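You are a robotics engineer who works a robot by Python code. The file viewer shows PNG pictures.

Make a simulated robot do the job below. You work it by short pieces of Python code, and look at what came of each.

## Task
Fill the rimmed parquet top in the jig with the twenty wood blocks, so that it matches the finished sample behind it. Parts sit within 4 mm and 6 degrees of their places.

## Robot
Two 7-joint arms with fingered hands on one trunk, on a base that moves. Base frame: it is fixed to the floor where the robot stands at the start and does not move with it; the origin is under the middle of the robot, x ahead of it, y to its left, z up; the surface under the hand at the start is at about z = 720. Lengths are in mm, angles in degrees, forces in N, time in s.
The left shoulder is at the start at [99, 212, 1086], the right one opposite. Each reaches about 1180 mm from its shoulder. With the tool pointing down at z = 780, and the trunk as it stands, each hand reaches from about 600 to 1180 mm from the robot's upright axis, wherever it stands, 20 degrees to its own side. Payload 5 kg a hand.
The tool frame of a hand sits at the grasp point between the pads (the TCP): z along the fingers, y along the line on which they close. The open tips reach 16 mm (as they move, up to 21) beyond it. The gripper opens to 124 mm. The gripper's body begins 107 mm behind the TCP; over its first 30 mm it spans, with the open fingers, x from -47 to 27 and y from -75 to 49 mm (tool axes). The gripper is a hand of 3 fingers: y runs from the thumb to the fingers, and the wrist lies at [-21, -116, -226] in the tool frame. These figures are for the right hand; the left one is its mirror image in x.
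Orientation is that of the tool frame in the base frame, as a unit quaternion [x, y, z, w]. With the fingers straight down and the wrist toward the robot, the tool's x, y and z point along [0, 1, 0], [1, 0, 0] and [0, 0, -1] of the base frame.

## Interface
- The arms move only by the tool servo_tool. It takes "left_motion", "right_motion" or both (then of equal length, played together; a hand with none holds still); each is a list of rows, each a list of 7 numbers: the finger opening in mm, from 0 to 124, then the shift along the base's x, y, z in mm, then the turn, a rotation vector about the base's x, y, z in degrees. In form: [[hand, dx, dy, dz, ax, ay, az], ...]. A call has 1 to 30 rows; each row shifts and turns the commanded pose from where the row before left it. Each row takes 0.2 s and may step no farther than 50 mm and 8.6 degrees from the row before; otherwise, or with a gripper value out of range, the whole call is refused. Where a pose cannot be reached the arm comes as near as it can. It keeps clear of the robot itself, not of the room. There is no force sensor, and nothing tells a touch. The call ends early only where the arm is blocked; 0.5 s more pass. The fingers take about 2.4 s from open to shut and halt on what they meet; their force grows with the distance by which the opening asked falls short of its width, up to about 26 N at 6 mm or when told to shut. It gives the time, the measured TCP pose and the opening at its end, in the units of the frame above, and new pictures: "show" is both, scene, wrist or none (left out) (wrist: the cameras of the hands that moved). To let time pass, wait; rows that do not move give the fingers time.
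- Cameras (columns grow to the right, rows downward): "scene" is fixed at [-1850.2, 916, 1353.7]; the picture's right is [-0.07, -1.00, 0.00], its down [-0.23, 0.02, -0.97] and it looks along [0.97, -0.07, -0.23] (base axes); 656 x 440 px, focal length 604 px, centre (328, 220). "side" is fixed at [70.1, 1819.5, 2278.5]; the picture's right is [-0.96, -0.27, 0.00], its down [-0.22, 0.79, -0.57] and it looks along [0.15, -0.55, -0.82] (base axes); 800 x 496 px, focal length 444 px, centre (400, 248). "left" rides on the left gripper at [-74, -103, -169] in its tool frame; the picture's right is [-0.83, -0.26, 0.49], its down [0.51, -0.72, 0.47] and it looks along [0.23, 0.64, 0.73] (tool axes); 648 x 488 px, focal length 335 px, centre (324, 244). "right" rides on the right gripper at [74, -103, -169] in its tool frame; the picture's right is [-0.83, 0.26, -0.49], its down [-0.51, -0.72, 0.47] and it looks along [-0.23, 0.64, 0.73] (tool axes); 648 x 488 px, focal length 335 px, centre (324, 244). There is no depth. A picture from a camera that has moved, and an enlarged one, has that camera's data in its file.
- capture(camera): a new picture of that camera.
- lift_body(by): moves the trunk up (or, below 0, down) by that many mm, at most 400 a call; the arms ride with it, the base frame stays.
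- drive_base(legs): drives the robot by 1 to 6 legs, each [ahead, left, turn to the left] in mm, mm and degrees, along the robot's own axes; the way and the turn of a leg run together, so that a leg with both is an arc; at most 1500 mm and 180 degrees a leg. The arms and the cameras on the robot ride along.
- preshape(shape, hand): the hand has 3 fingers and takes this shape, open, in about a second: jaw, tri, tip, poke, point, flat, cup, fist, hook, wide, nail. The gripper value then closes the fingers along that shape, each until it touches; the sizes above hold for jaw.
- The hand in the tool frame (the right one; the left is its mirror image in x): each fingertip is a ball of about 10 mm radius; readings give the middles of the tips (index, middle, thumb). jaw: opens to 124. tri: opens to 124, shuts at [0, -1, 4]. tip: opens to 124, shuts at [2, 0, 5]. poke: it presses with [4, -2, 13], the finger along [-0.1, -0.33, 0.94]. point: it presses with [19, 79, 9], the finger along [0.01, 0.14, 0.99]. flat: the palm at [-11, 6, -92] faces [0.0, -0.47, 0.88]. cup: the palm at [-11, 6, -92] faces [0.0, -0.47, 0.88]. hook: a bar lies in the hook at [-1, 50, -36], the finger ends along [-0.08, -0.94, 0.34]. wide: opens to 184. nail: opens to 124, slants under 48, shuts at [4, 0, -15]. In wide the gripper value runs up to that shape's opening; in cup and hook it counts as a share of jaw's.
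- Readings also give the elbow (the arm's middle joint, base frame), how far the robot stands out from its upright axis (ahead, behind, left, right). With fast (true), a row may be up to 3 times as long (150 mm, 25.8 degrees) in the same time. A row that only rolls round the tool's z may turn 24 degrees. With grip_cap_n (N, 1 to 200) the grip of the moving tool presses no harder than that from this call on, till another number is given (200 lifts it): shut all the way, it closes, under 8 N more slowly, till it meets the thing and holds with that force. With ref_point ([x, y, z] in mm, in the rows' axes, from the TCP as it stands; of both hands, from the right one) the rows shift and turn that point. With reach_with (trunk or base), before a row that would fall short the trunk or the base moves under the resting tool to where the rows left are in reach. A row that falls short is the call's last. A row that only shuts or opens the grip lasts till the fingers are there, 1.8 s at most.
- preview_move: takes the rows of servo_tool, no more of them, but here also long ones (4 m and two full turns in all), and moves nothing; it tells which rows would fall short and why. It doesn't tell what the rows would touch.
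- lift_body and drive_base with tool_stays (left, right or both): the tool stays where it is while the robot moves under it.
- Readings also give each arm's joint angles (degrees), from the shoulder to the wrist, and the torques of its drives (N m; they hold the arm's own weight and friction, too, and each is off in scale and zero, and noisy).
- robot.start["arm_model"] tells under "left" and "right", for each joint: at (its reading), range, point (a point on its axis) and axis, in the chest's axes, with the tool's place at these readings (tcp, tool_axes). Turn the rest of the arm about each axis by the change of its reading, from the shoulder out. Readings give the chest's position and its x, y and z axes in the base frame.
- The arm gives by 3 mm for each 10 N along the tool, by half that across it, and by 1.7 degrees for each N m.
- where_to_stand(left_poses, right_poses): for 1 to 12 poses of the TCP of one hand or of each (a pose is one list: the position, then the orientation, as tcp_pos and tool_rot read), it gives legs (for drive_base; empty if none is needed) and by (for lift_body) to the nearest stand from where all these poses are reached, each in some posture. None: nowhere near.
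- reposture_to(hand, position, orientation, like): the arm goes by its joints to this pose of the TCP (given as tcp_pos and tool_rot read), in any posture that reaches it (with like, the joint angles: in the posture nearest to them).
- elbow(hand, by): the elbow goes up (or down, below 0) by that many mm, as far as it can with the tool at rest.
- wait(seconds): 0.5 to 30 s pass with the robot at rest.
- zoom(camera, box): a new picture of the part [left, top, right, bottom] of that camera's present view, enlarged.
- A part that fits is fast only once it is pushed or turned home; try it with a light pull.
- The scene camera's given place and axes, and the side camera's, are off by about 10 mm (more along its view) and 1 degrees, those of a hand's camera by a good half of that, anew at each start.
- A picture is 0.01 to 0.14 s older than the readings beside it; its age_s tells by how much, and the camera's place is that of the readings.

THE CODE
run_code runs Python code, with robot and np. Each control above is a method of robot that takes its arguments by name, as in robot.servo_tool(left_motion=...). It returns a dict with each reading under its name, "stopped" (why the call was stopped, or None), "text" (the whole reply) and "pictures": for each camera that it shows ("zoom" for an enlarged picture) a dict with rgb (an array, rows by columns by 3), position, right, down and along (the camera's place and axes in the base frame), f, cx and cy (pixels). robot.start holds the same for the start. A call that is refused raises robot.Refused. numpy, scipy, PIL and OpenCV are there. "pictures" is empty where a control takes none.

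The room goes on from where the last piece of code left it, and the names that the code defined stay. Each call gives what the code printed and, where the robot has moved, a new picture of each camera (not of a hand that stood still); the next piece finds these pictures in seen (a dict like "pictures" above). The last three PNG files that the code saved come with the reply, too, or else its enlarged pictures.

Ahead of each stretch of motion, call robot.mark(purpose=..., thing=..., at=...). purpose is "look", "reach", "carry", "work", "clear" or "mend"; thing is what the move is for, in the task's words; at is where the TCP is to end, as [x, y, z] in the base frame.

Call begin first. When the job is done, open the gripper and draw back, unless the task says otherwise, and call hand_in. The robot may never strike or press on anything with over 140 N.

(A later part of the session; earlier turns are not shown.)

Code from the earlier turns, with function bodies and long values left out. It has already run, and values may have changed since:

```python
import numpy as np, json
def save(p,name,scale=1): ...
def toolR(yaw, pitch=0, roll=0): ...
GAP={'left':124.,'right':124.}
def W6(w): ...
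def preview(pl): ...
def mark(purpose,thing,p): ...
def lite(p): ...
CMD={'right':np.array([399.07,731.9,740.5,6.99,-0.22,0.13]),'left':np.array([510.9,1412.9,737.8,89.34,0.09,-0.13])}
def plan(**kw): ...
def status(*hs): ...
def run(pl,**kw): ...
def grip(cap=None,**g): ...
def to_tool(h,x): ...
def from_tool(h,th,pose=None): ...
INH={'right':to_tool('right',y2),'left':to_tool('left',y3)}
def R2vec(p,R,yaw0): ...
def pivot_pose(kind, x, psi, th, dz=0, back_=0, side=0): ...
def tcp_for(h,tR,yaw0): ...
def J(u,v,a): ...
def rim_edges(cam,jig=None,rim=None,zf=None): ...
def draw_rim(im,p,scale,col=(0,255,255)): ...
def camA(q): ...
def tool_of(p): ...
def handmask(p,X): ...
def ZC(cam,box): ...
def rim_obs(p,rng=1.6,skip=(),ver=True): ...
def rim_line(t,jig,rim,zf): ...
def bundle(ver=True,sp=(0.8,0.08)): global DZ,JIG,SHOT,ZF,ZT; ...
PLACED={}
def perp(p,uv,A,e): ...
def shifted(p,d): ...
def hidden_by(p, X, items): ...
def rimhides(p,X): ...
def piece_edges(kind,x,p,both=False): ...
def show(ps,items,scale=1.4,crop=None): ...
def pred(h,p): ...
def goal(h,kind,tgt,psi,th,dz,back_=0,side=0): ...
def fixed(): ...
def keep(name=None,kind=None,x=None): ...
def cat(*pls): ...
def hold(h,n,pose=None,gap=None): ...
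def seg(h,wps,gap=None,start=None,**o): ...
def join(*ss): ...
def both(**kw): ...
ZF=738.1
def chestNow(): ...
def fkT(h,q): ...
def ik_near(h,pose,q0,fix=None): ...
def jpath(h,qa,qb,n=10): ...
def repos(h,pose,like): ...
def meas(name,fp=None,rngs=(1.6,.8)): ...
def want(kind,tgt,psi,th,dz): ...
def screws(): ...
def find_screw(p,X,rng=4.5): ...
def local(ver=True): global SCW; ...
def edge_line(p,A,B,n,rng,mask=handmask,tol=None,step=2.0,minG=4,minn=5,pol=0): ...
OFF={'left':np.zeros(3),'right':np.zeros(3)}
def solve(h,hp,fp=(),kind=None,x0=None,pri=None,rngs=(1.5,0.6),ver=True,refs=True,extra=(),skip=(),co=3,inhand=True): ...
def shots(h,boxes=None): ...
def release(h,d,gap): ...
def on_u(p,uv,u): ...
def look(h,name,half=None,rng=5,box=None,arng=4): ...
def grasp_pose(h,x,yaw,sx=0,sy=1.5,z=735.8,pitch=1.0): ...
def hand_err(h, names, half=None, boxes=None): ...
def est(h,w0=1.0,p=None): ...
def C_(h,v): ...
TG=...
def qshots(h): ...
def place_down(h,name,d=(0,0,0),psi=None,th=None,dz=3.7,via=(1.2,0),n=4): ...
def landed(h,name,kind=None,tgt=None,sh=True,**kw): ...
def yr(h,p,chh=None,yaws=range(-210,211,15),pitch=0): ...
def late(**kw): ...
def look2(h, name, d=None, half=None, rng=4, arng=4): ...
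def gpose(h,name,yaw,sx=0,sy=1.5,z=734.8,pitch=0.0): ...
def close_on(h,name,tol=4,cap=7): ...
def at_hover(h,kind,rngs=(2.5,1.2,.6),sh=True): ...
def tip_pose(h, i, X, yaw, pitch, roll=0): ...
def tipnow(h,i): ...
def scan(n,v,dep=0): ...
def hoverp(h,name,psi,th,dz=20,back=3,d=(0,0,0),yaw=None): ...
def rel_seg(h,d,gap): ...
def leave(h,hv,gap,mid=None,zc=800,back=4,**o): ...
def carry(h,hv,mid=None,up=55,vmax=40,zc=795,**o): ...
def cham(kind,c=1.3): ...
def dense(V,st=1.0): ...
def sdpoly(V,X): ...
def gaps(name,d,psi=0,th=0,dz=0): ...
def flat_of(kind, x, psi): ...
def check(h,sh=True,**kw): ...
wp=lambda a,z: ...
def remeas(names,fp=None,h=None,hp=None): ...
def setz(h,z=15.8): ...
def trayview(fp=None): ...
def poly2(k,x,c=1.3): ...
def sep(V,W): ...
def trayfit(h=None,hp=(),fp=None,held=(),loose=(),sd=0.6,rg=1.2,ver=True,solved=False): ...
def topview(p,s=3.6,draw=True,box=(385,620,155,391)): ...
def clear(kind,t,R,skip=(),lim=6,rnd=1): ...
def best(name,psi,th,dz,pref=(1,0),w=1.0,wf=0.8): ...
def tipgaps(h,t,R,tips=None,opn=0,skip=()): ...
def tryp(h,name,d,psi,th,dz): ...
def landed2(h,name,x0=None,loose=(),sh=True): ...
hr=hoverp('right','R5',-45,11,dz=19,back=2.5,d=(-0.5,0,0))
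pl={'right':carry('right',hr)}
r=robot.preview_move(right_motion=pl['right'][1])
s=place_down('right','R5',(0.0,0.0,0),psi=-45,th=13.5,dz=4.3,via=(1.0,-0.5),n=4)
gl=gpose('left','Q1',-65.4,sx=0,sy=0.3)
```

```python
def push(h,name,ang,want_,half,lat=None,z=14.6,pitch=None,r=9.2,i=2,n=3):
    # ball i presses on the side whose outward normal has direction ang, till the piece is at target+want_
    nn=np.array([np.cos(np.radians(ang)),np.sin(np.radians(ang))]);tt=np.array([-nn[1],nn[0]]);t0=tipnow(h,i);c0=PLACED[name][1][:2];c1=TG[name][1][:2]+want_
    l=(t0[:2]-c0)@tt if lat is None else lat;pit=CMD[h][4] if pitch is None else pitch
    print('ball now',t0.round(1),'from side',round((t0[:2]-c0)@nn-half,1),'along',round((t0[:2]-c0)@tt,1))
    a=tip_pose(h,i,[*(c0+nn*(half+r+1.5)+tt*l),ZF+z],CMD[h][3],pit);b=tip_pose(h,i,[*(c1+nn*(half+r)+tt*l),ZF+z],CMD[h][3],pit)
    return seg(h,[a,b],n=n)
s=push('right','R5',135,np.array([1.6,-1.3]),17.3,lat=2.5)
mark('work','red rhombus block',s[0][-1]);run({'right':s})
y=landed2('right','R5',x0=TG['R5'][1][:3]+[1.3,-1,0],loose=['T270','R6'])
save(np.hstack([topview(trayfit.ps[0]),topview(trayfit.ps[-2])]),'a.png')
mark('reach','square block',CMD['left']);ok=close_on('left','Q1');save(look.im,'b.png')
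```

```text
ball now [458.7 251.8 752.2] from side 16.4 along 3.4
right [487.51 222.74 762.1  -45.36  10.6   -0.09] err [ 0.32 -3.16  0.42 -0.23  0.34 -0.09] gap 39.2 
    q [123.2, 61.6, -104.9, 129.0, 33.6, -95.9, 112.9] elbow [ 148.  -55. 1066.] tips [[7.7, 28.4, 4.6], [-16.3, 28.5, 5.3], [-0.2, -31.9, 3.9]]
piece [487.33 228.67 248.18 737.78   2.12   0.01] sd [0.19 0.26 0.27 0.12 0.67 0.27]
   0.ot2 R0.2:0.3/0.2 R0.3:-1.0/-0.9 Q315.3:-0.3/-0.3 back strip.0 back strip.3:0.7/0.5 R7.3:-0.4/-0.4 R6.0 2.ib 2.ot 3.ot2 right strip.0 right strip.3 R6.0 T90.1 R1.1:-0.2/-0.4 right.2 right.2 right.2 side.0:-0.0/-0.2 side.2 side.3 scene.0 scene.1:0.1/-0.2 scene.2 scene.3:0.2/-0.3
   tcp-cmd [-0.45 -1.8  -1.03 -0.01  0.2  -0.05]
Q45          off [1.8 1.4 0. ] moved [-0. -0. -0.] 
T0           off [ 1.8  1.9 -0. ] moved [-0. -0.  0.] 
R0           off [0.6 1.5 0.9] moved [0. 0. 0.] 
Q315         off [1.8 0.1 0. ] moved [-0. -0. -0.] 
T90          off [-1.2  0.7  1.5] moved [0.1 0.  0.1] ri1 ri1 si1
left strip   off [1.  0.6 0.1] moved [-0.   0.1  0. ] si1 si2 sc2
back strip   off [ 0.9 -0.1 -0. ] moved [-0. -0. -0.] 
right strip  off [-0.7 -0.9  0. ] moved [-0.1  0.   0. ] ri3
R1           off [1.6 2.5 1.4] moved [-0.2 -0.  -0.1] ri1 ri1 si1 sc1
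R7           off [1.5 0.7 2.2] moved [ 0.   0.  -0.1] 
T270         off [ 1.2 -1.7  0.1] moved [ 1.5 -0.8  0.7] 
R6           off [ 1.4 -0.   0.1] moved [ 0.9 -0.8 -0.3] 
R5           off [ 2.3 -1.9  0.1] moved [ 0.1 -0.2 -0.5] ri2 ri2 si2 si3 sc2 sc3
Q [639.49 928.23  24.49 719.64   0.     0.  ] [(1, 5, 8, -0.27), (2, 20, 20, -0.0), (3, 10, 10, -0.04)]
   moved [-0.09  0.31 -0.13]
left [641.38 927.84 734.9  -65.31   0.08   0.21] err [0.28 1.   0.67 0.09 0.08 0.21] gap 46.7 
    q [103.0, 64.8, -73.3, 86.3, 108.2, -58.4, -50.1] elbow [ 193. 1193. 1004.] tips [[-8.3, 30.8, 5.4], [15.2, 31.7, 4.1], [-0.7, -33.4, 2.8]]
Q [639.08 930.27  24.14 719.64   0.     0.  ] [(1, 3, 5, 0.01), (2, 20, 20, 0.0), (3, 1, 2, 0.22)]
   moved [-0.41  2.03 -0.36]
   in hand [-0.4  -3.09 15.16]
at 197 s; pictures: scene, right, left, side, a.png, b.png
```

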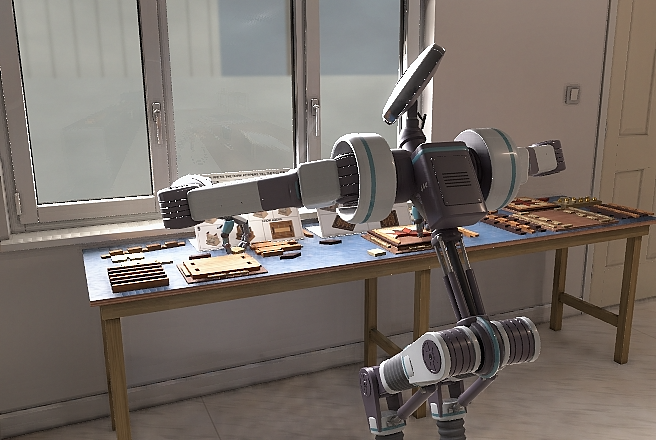

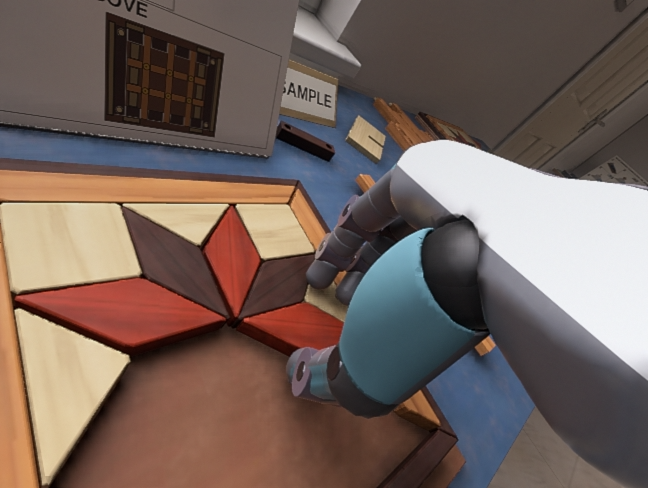

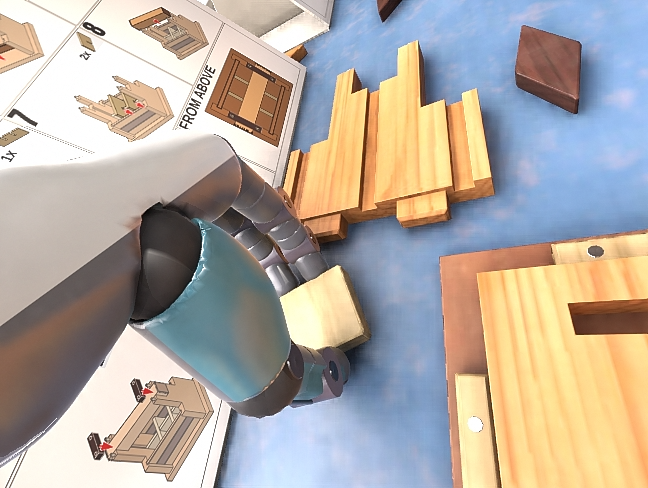

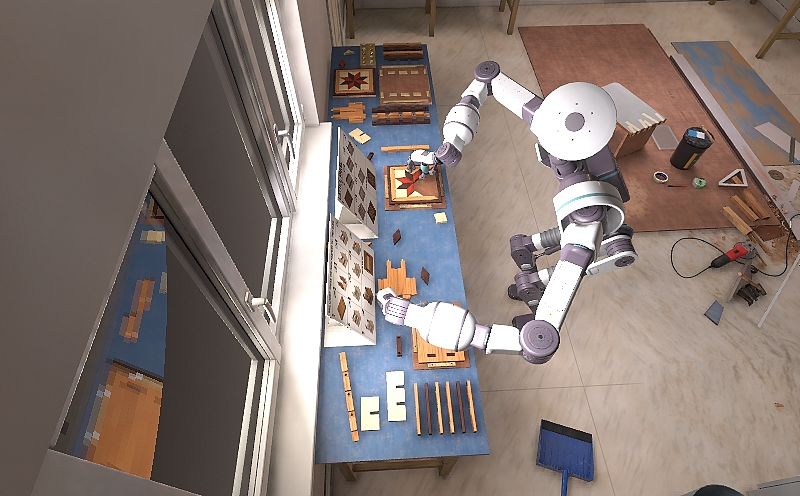

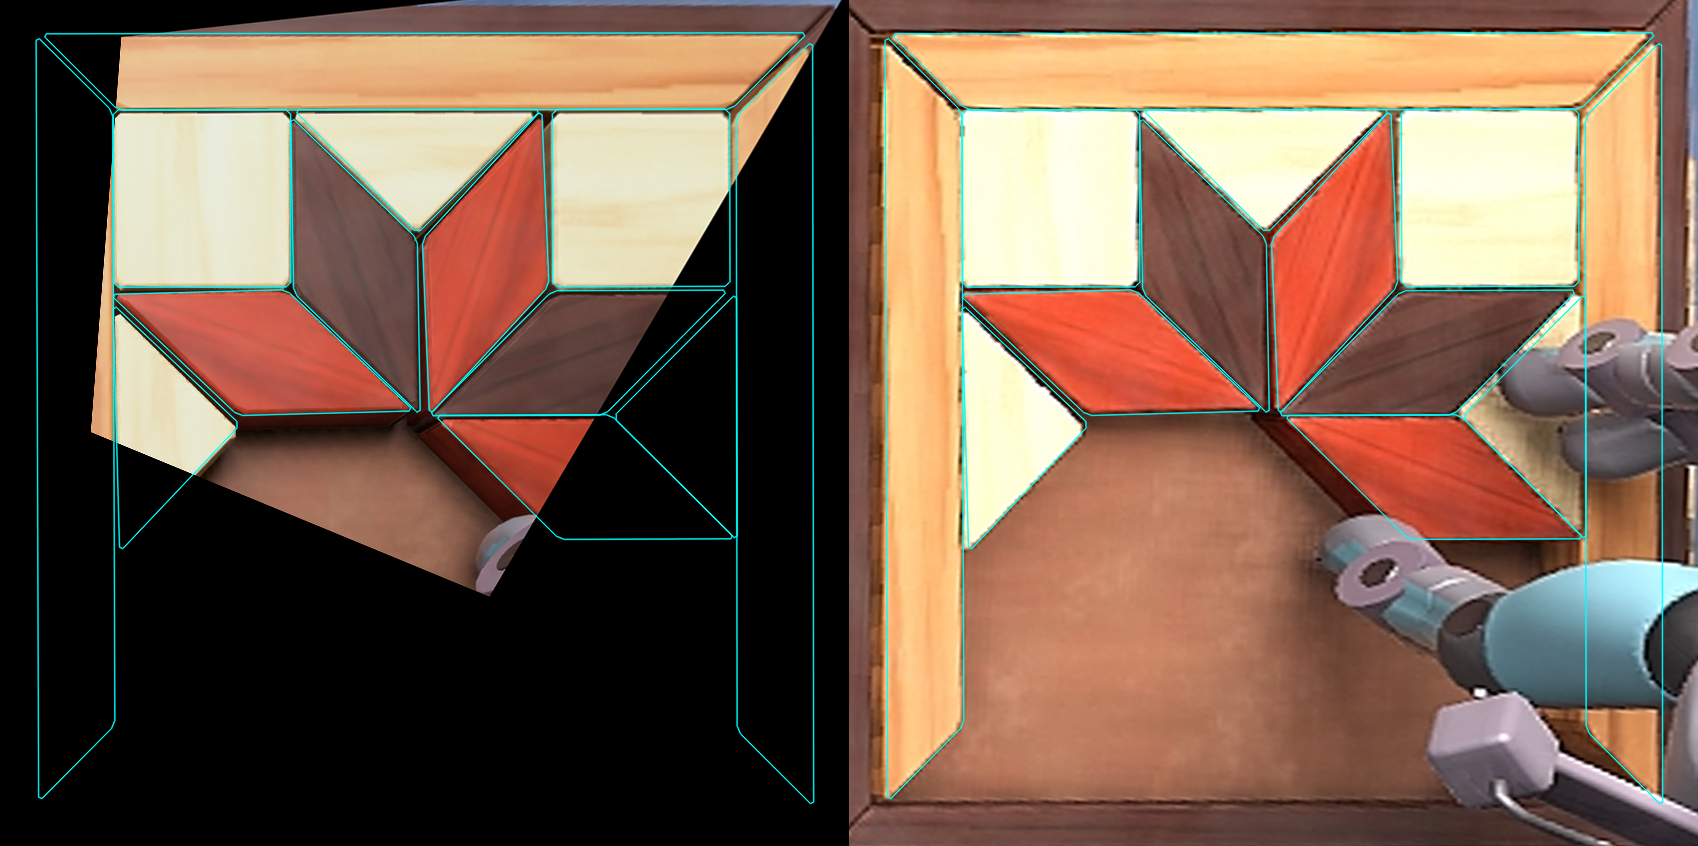

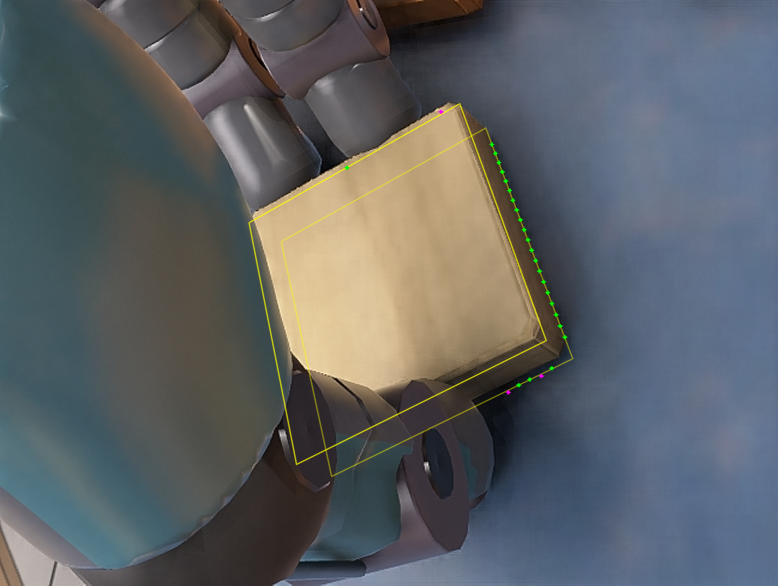

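```python
import inspect
names='seg hold join both late run preview grip W6 gpose est look look2 close_on setz hoverp carry leave at_hover best tryp gaps tipgaps place_down check release rel_seg landed2 trayfit topview push tip_pose tipnow qshots shots fixed ortho locate save ik_all chestT chestNow yr repos leg_to upd mark solve'.split()
a=robot.capture(camera='side');b=robot.capture(camera='scene')
save(a['pictures']['side'],'a.png',1.5);save(b['pictures']['scene'],'b.png',1.5)
```

```text
at 197 s; pictures: a.png, b.png
```

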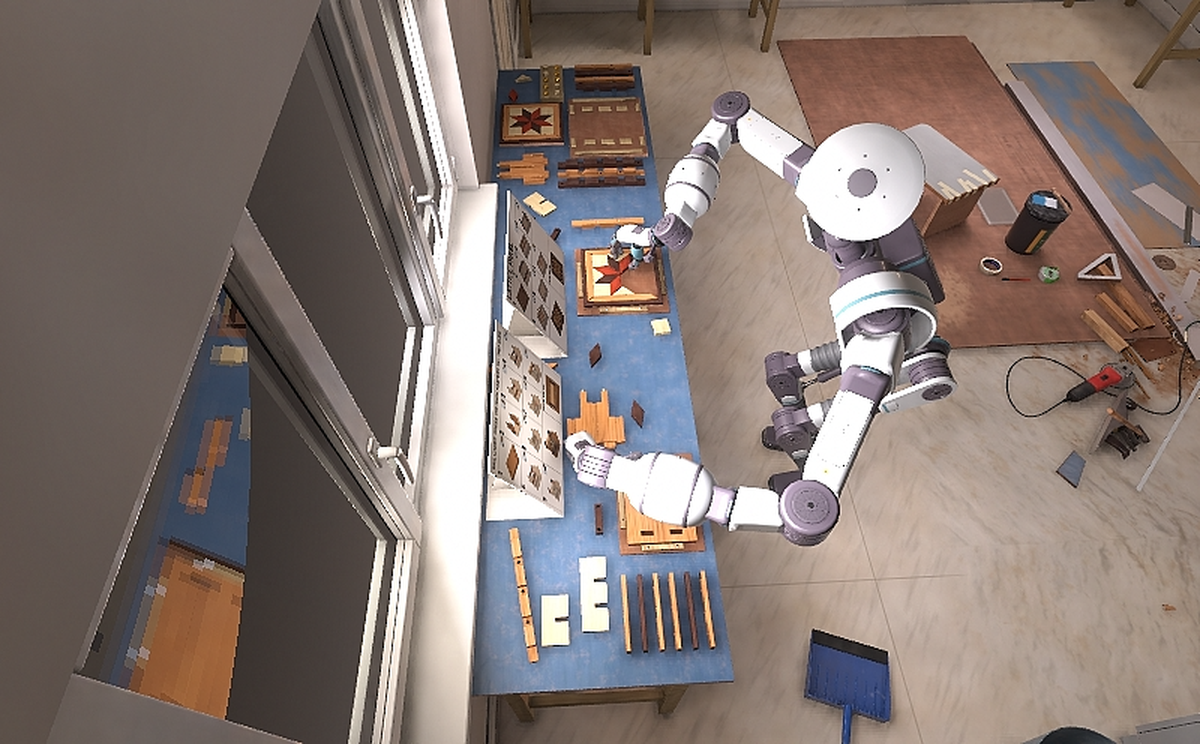

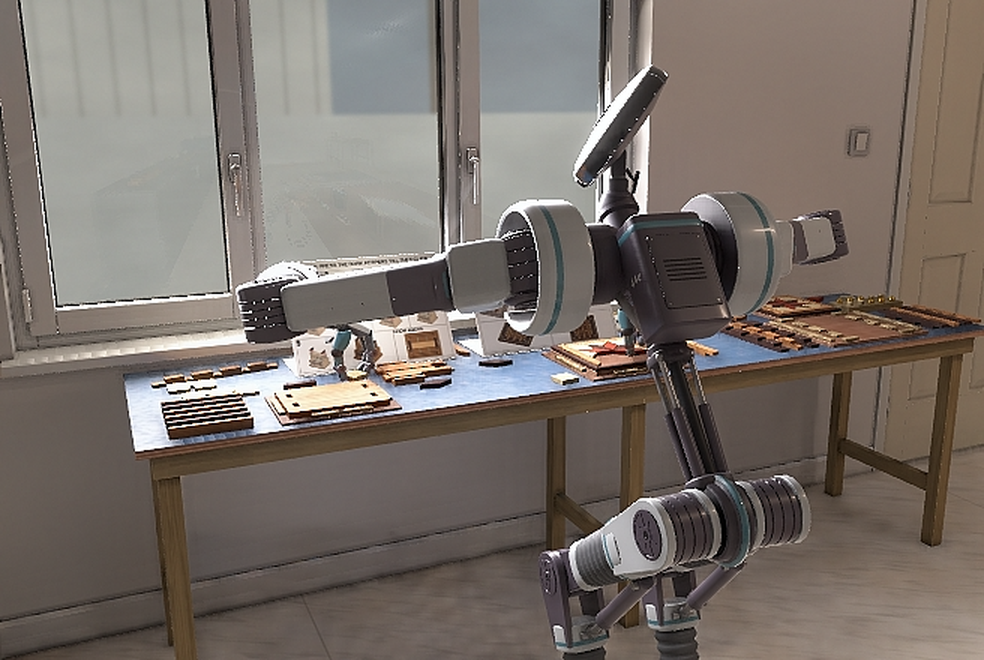

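```python
ch=chestNow()
print('right at D1',yr('right',[597,566,735],ch,[-60,-45,-38.6,-20,120,141.4]))
print('left at D1',yr('left',[597,566,735],ch,[-173.6,6.4]))
for pt in (-11,0,11): print('left at R2',pt,yr('left',[485,315,760],ch,[-150,-135,-120,0,20,30,45],pt))
for pt in (-9,9): print('left at Q135',pt,yr('left',[442,333,760],ch,[-180,-90,0],pt))
print('left at Q225',yr('left',[442,212,760],ch,[-180,-90,0],9))
print('left at R4',yr('left',[460,255,760],ch,[-45],10))
print('left at D3',yr('left',[491,768,735],ch,[-148.3,31.7]))
print('left at Q2',yr('left',[396,472,735],ch,[-172,-82,8]))
status()
setz('left');INH['left']=(np.r_[INH['left'][0][0],-1.0,15.8],INH['left'][1])
d=best('Q225',-90,9,3.7,pref=(1.5,-.5));tryp('left','Q225',d,-90,9,3.7)
save(topview(fixed()[0]),'a.png')
```

```text
right at D1 -60:17 -45:20 -38.6:21 -20:25 120:33 141.4:24
left at D1 -173.6:15 6.4:23
left at R2 -11 -150:27 -135:29 -120:31 0:29 20:25 30:23 45:21
left at R2 0 -150:28 -135:31 -120:34 0:23 20:18
left at R2 11 -150:26 -135:31 -120:35 0:12 20:3
left at Q135 -9 -180:25 -90:37 0:27
left at Q135 9 -180:15 -90:38 0:10
left at Q225 -180:4 -90:29 0:6
left at R4 -45:31
left at D3 -148.3:24 31.7:14
left at Q2 -172:27 -82:22 8:6
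left [641.38 927.84 734.9  -65.31   0.08   0.21] err [0.28 1.   0.67 0.09 0.08 0.21] gap 46.7 
    q [103.0, 64.8, -73.3, 86.3, 108.2, -58.4, -50.1] elbow [ 193. 1193. 1004.] tips [[-8.3, 30.8, 5.4], [15.2, 31.7, 4.1], [-0.7, -33.4, 2.8]]
right [487.48 222.64 762.   -45.31  10.58   0.07] err [ 0.29 -3.25  0.32 -0.18  0.31  0.07] gap 41.1 
    q [123.2, 61.6, -104.9, 129.0, 33.5, -96.0, 113.0] elbow [ 148.  -55. 1066.] tips [[8.5, 29.6, 4.5], [-14.7, 30.4, 4.4], [-0.6, -30.7, 3.4]]
Q225 d [ 1.5 -0.5  0. ] tilted {'right strip': 2.2, 'T270': 3.2, 'R5': 1.5} flat {'right strip': 1.2, 'T270': 2.6, 'R5': 1.5}
[ 1.5 -0.5  0. ] 9 3.7 tilt {'right strip': 2.2, 'T270': 3.2, 'R5': 1.5} flat {'right strip': 1.2, 'T270': 2.6, 'R5': 1.5} 
      tips {'index': (0.7, 'right strip'), 'middle': (0.9, 'right strip'), 'thumb': (1.1, 'floor')} 
      open {'index': (1.5, 'right strip'), 'middle': (1.6, 'right strip'), 'thumb': (0.3, 'floor')}
at 197 s; pictures: a.png
```

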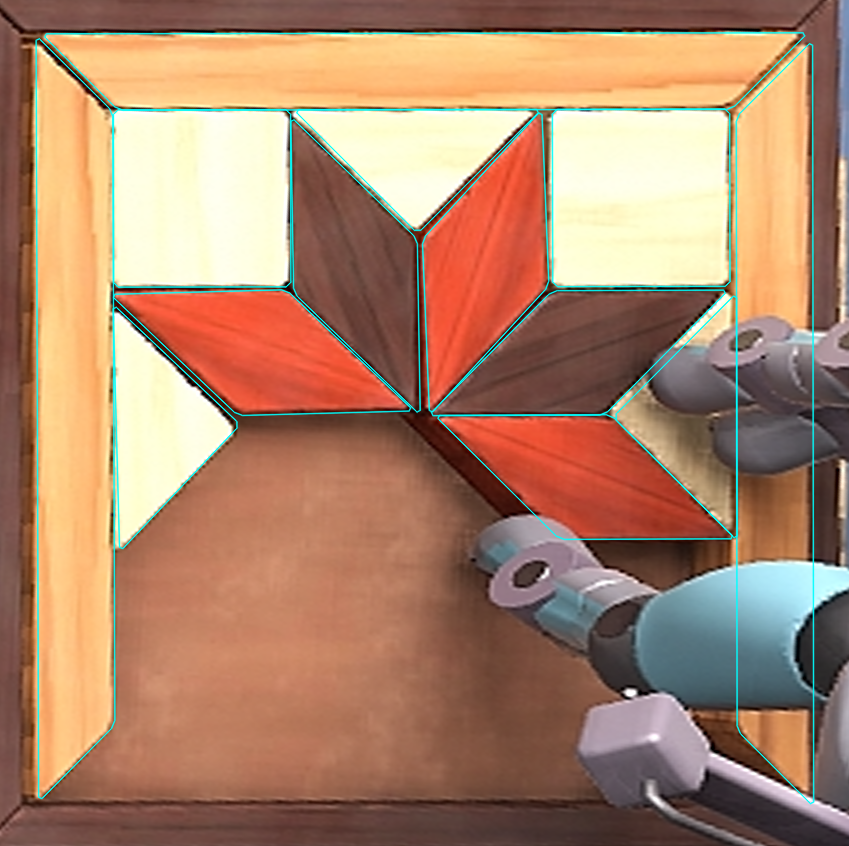

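```python
hv=hoverp('left','Q225',-90,9,19,3,d)
rest=W6([440,-10,850,-10,0,0])
sl=carry('left',hv,mid=[[545,800,805,-72,1,0],[470,450,808,-85,4,0]])
sr=leave('right',rest,42,zc=835)
pl=both(left=sl,right=sr);preview(pl)
print(sl[0].round(0));print(sr[0].round(0))
```

```text
24 rows: every row is in reach
left fingertips at the last pose, as now bent (base frame): [[353.0, 316.0, 777.0], [376.0, 323.0, 778.0], [340.0, 380.0, 768.0]]
right fingertips at the last pose, as now bent (base frame): [[448.0, 145.0, 845.0], [453.0, 121.0, 845.0], [390.0, 127.0, 847.0]]
[[641. 927. 734. -65.   0.   0.]
 [641. 927. 741. -65.   0.   0.]
 [641. 927. 746. -65.   0.   0.]
 [639. 924. 759. -66.   0.   0.]
 [628. 909. 779. -66.   0.   0.]
 [606. 881. 793. -68.   0.   0.]
 [583. 850. 798. -69.   1.   0.]
 [565. 816. 801. -71.   1.   0.]
 [550. 780. 803. -72.   1.   0.]
 [538. 743. 804. -74.   1.   0.]
 [527. 706. 805. -75.   2.   0.]
 [517. 668. 806. -77.   2.   0.]
 [509. 631. 806. -78.   2.   0.]
 [501. 593. 807. -80.   3.  -0.]
 [493. 555. 807. -81.   3.  -0.]
 [485. 517. 807. -82.   4.  -0.]
 [478. 478. 806. -84.   4.  -0.]
 [472. 440. 805. -85.   5.  -0.]
 [466. 402. 804. -86.   5.  -0.]
 [461. 363. 802. -87.   6.  -0.]
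 [457. 325. 798. -88.   7.  -0.]
 [452. 287. 793. -88.   8.  -0.]
 [448. 249. 786. -89.   9.  -0.]
 [446. 227. 779. -89.   9.  -0.]
 [445. 216. 775. -89.   9.  -0.]]
[[487. 226. 762. -45.  10.   0.]
 [486. 224. 777. -45.   9.   0.]
 [480. 202. 798. -41.   7.   0.]
 [472. 160. 813. -34.   5.   0.]
 [464. 116. 821. -27.   4.   0.]
 [456.  72. 828. -20.   2.   0.]
 [447.  28. 838. -14.   1.   0.]
 [442.   2. 845. -11.   0.   0.]
 [440. -10. 850. -10.   0.   0.]]
at 197 s; pictures: scene, side
```

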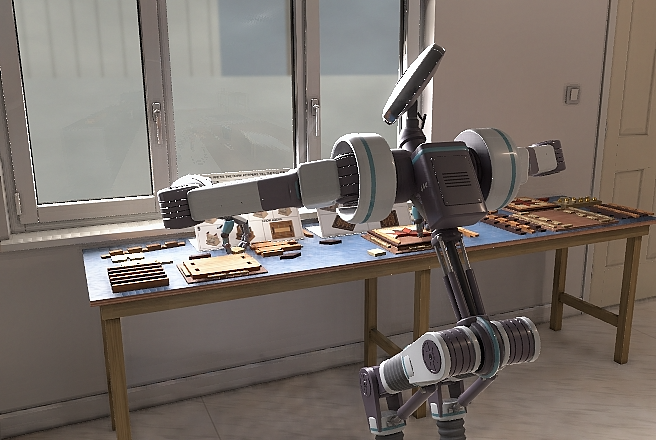

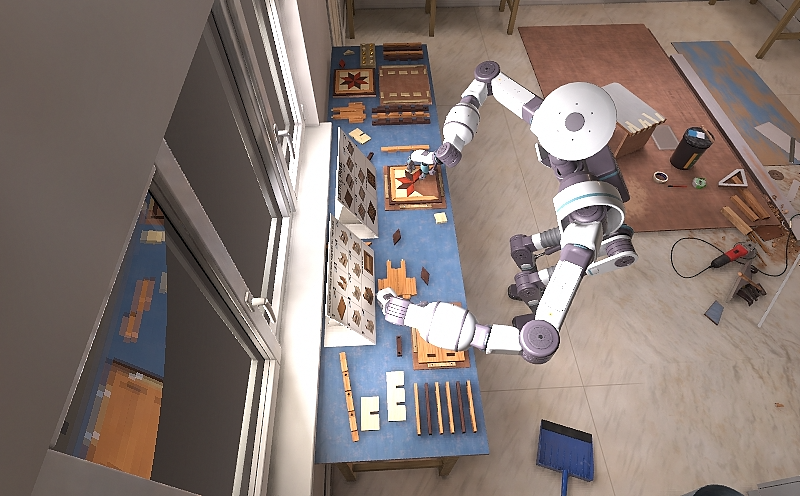

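```python
def leave2(h,hv,gap,mid=None,zc=800,back=3,up=16,sgn=None,**o):
    c=CMD[h];y=toolR(c[3])[:,1]*(np.sign(c[4] or 1) if sgn is None else sgn)
    s0=seg(h,[c+W6([*(-back*y[:2]),up])],n=1);c1=s0[0][-1]
    d=(W6(mid[0]) if mid else hv)-c1;L=np.linalg.norm(d[:2]);w1=c1+d*min(.08,15/L)*[1,1,0,1,1,0];w1[2]=c[2]+48
    d=hv-(W6(mid[-1]) if mid else c);L=np.linalg.norm(d[:2])
    w2=hv-d*min(.2,35/L)*[1,1,0,.5,.5,0];w2[2]=zc
    s=seg(h,[w1]+(mid or [])+[w2,hv],gap=gap,start=c1,**o);s[1][0][0]=float(GAP[h])
    return join(s0,s)
rest=W6([430,-50,850,-10,0,0])
sr=leave2('right',rest,42,zc=845)
pl=both(left=sl,right=sr)
mark('carry','light square block',hv);run(pl);x=at_hover('left','Q')
```

```text
left [444.31 217.51 777.2  -89.06   8.9   -0.39] err [-0.52  1.44  1.73  0.39 -0.1  -0.3 ] gap 43.0 
    q [108.6, 10.0, -82.2, 95.3, 75.3, -50.1, -2.6] elbow [408. 803. 947.] tips [[-8.5, 30.7, 5.2], [15.1, 31.6, 5.4], [0.1, -34.4, 4.1]]
right [432.01 -52.49 851.6  -10.09  -0.06   0.25] err [ 2.01 -2.49  1.6  -0.09 -0.06  0.25] gap 42.7 
    q [135.1, 96.1, -99.3, 112.2, 73.1, -56.2, 27.2] elbow [-124. -110. 1078.] tips [[7.4, 29.9, 5.0], [-14.9, 31.3, 4.8], [0.5, -31.9, 3.7]]
piece [443.48 219.62  -0.77 761.45 -11.66   0.37] sd [0.14 0.25 0.32 0.22 0.77 0.56]
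   3.ot2 right strip.0:0.2/0.2 right strip.3:0.3/0.3 0.ot2:-0.1/0.3 R0.2:-0.7/-0.4 back strip.0:-0.3/-0.0 right strip.1:-0.3/-0.3 R7.3:-0.6/-1.2 R5.2:0.3/0.4 3.ot2 right strip.0:0.1/0.3 right strip.3:0.1/0.3 2.it left.1 left.2 left.1 left.2 scene.0:0.3/-0.2 scene.1 scene.2:-0.9/0.4 screw:0.4
   tcp-cmd [-1.    1.33  1.91  0.32  0.07 -0.57]
   in hand [-0.29 -2.27 15.52]
at 202 s; pictures: scene, right, left, side, a.png
```

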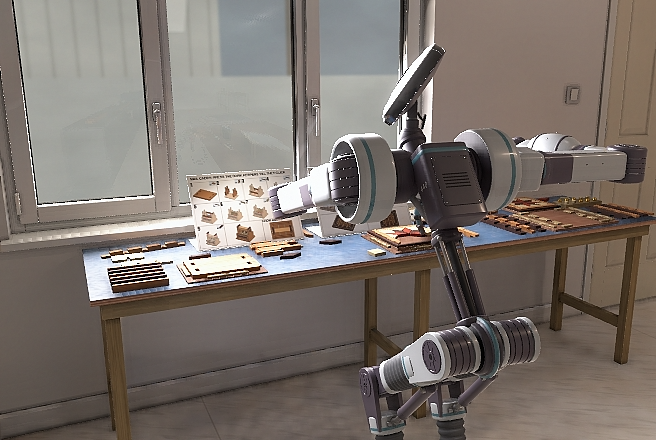

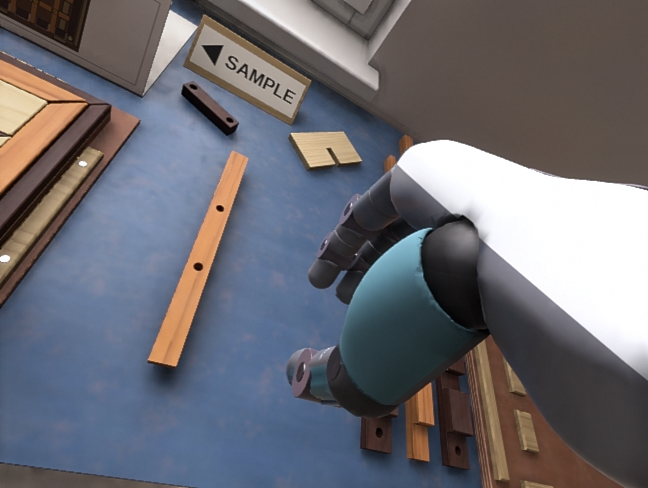

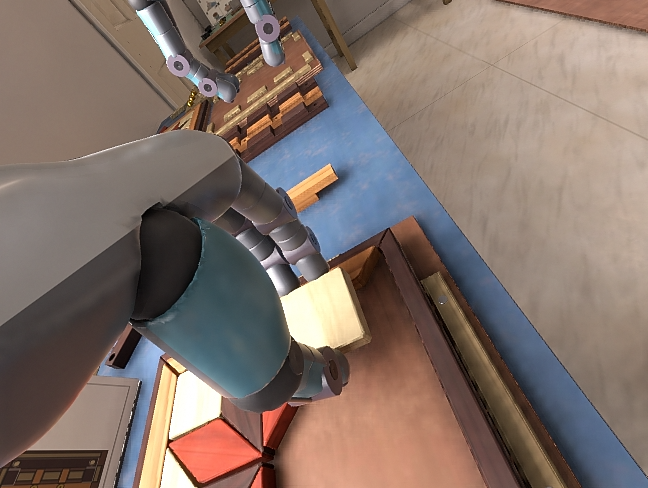

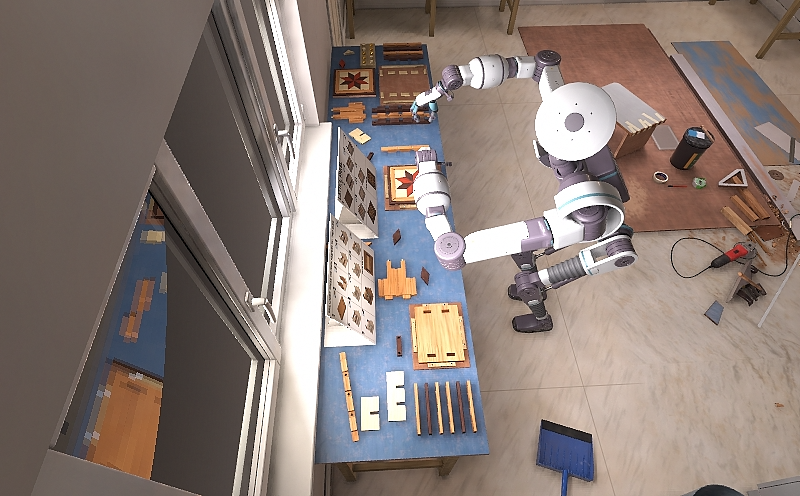

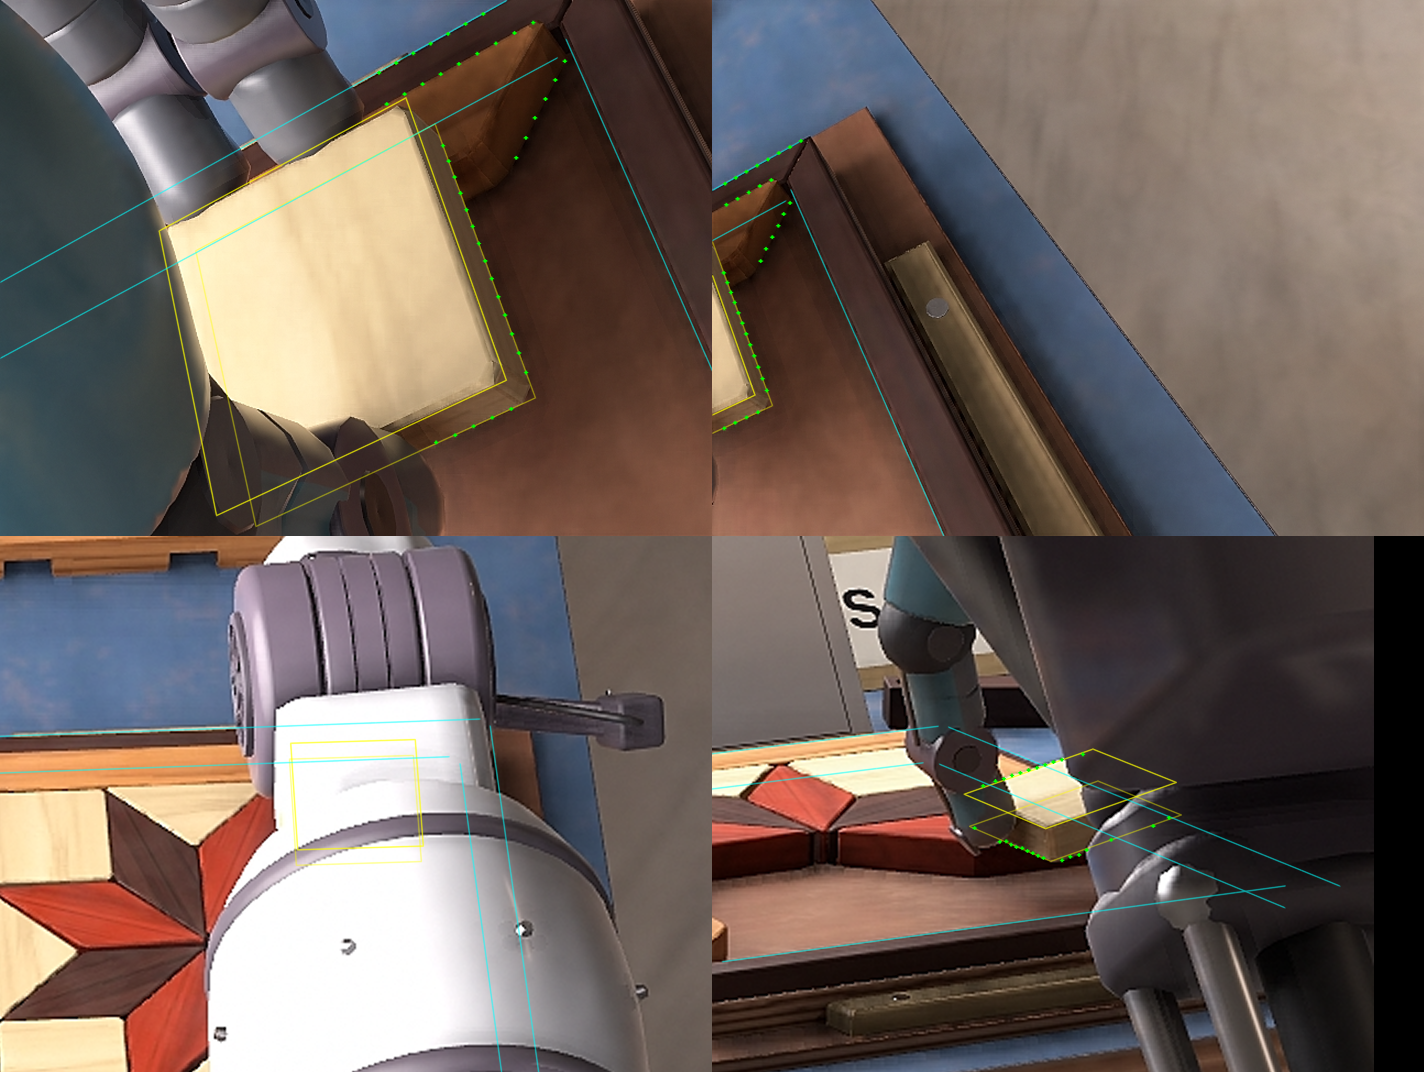

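```python
d=np.array([1.3,-.3,0.])
tryp('left','Q225',d,-90,10.5,3.3)
s=place_down('left','Q225',d,-90,10.5,3.3);print(s[0].round(1))
mark('carry','light square block',s[0][-1]);run({'left':s});x,e=check('left');print(INH['left'][0])
```

```text
[ 1.3 -0.3  0. ] 10.5 3.3 tilt {'T270': 5.5, 'R5': 1.7} flat {'right strip': 1.4, 'T270': 2.9, 'R5': 1.7} 
      tips {'index': (0.2, 'right strip'), 'middle': (0.2, 'right strip'), 'thumb': (1.8, 'floor')} 
      open {'index': (0.9, 'right strip'), 'middle': (0.9, 'right strip'), 'thumb': (1.1, 'floor')}
[[444.8 216.1 775.5 -89.5   9.   -0.1]
 [444.9 215.2 772.5 -89.2   8.7   0. ]
 [445.1 213.3 766.6 -88.9   8.2   0.2]
 [445.2 211.9 761.6 -88.7   7.9   0.3]
 [445.2 211.3 759.  -88.6   7.9   0.3]]
left [444.3  212.87 762.3  -88.64   8.28   0.04] err [-0.92  1.61  3.3  -0.02  0.43 -0.27] gap 44.4 
    q [108.5, 9.3, -83.8, 94.5, 73.8, -49.2, -1.5] elbow [408. 799. 943.] tips [[-8.5, 30.7, 5.2], [16.5, 31.5, 4.9], [-1.3, -34.9, 2.5]]
piece [442.97 213.35   1.41 746.26  -9.89  -1.65] sd [0.11 0.22 0.25 0.2  0.48 0.58]
   2.it 3.ot2 right strip.0 right strip.3 0.ot2 R0.2:0.2/0.3 Q315.3:-0.5/-0.5 back strip.0:-0.2/-0.3 right strip.1:-0.3/-0.3 R7.3:-0.4/-0.7 R6.0:-0.5/-0.4 R5.2 2.it right strip.0 right strip.3:0.1/0.4 2.it left.1 left.2 left.1 left.2 scene.0:0.3/-1.2 scene.1 scene.2:-1.1/0.5 scene.3:0.2/-0.1 screw:0.6
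   tcp-cmd [-1.4   0.06  2.47 -0.14  0.28 -0.25]
   off [-0.89 -1.52  1.34  1.24]
   gaps now {'right strip': 4.5, 'R5': 2.2}  flat [443.4 211.    1.4] {'right strip': -0.4, 'T270': 2.3, 'R5': 1.7}
[-0.47 -2.12 14.88]
at 204 s; pictures: scene, left, side, a.png
```

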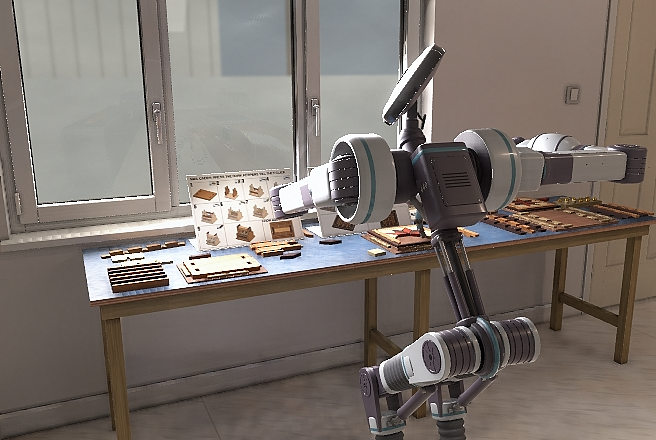

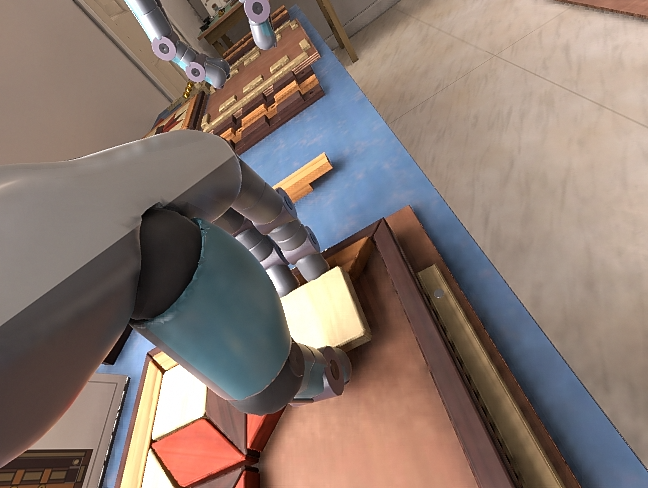

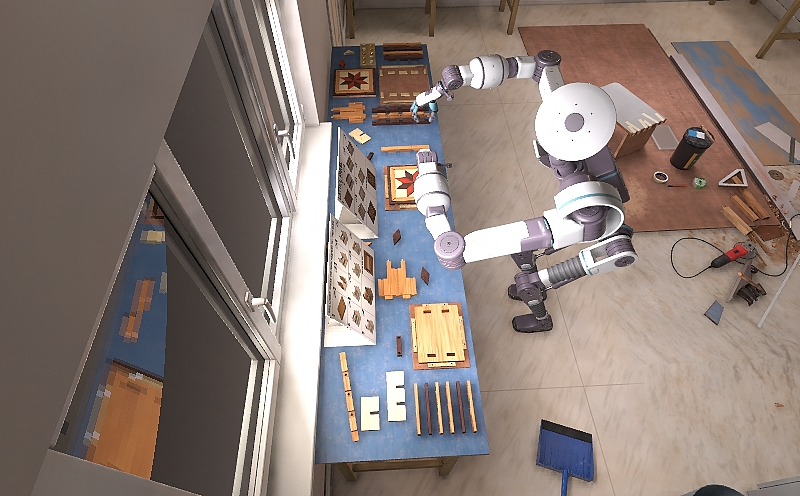

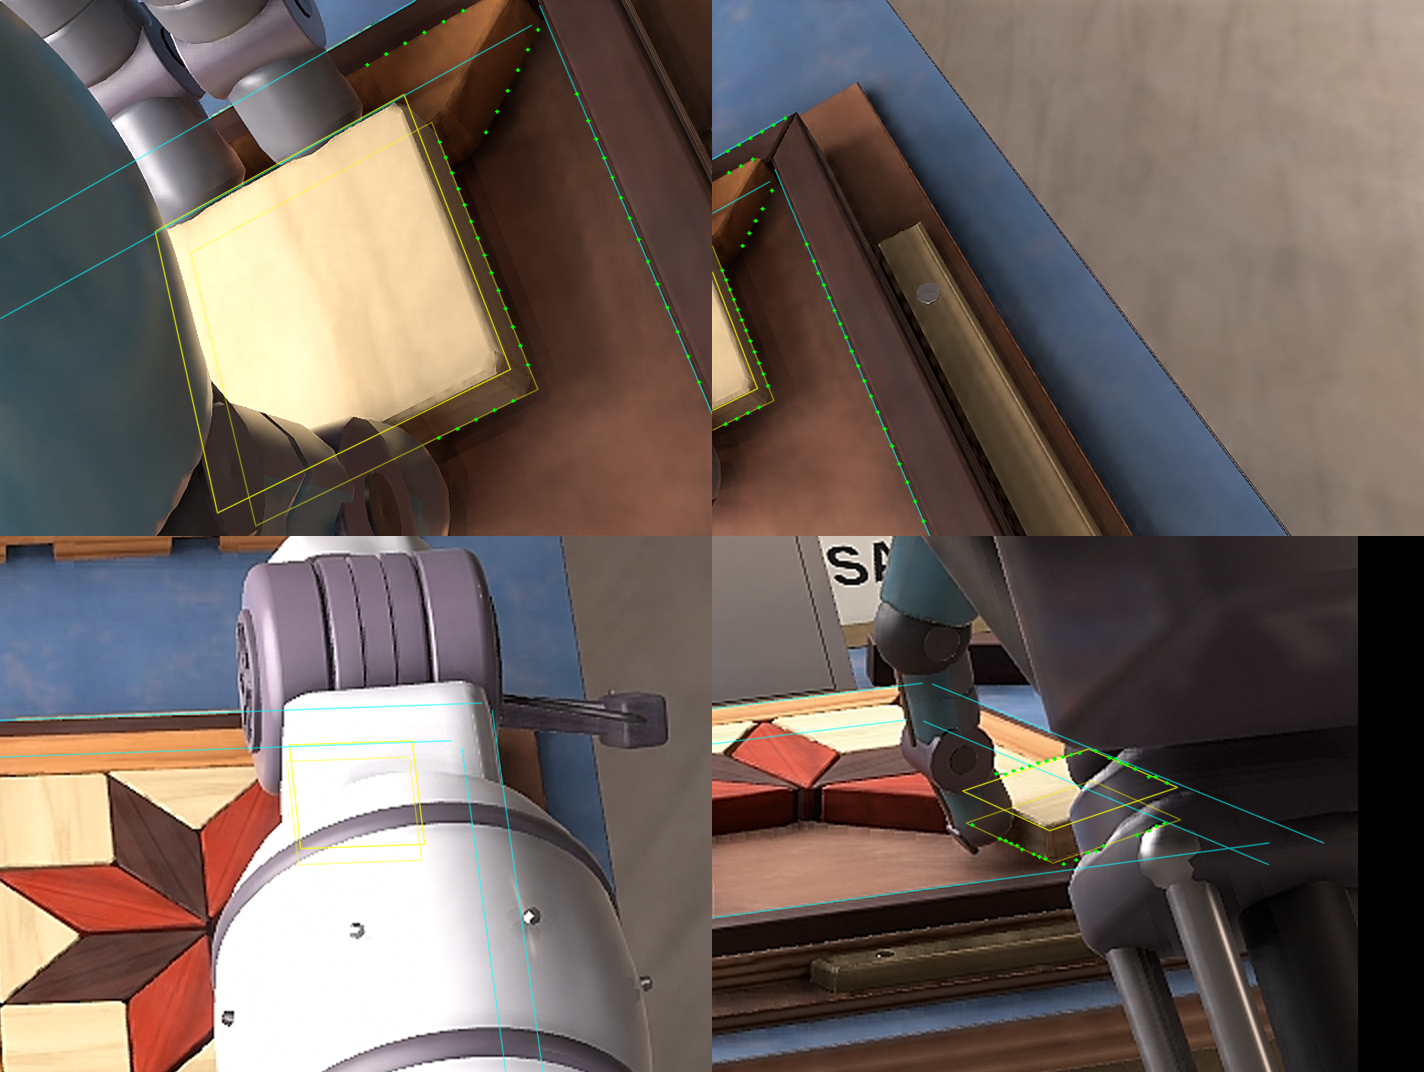

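```python
mark('carry','light square block',CMD['left']+W6([.4,1.8,-1]))
release('left',[.4,1.8,-1.0,-1.0,0,0],56);x=landed2('left','Q225',TG['Q225'][1]+[1,0,0])
```

```text
left [444.5  213.43 761.4  -89.59   8.32   0.33] err [-1.12  0.38  3.4   0.04  0.47  0.03] gap 57.0 
    q [108.4, 9.4, -83.7, 94.3, 74.7, -49.1, -3.2] elbow [406. 800. 944.] tips [[-8.1, 40.2, 4.5], [15.8, 38.3, 5.0], [-0.5, -38.8, 4.3]]
piece [442.93 212.31  -1.01 737.84   0.25  -1.15] sd [0.1  0.27 0.21 0.23 0.33 0.51]
   2.it 3.ot2 0.ot2 Q315.3 back strip.0:-0.3/-0.2 R7.3:0.3/-0.1 R6.0:-0.5/-0.4 R5.2:0.7/0.7 2.it right strip.0 right strip.3:0.1/0.4 2.it left.1 left.2 left.1 left.2 left.3 scene.0:-0.3/-0.1 scene.1:-0.6/-0.1 scene.3:0.5/-0.6 screw:0.4
   tcp-cmd [-1.37  0.26  2.41 -0.06  0.53 -0.09]
Q45          off [1.8 1.4 0. ] moved [-0. -0.  0.] 
T0           off [ 1.8  1.9 -0. ] moved [ 0.  0. -0.] 
R0           off [0.6 1.5 0.9] moved [0. 0. 0.] 
Q315         off [1.8 0.1 0. ] moved [-0. -0. -0.] 
T90          off [-1.2  0.6  1.3] moved [ 0.  -0.1 -0.1] sc1
left strip   off [1.  0.4 0.2] moved [ 0.  -0.2  0. ] sc2
back strip   off [ 0.9 -0.1 -0. ] moved [0. 0. 0.] 
right strip  off [-0.4 -1.1 -0. ] moved [ 0.3 -0.2 -0. ] le3 le3
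R1           off [2.3 2.5 1. ] moved [ 0.7  0.  -0.5] si1 sc1
R7           off [1.7 0.8 2. ] moved [ 0.1  0.1 -0.2] 
T270         off [ 1.9 -2.   0. ] moved [ 0.6 -0.2 -0. ] 
R6           off [ 1.7 -0.2 -0.2] moved [ 0.3 -0.1 -0.3] 
R5           off [ 2.5 -2.6 -0.3] moved [ 0.2 -0.7 -0.5] le2 si2 sc2
Q225         off [ 0.6 -0.4 -1.3] moved [ 0.2 -0.2 -0.3] le1 le2 le1 le2 sc1
at 206 s; pictures: scene, left, side, a.png
```

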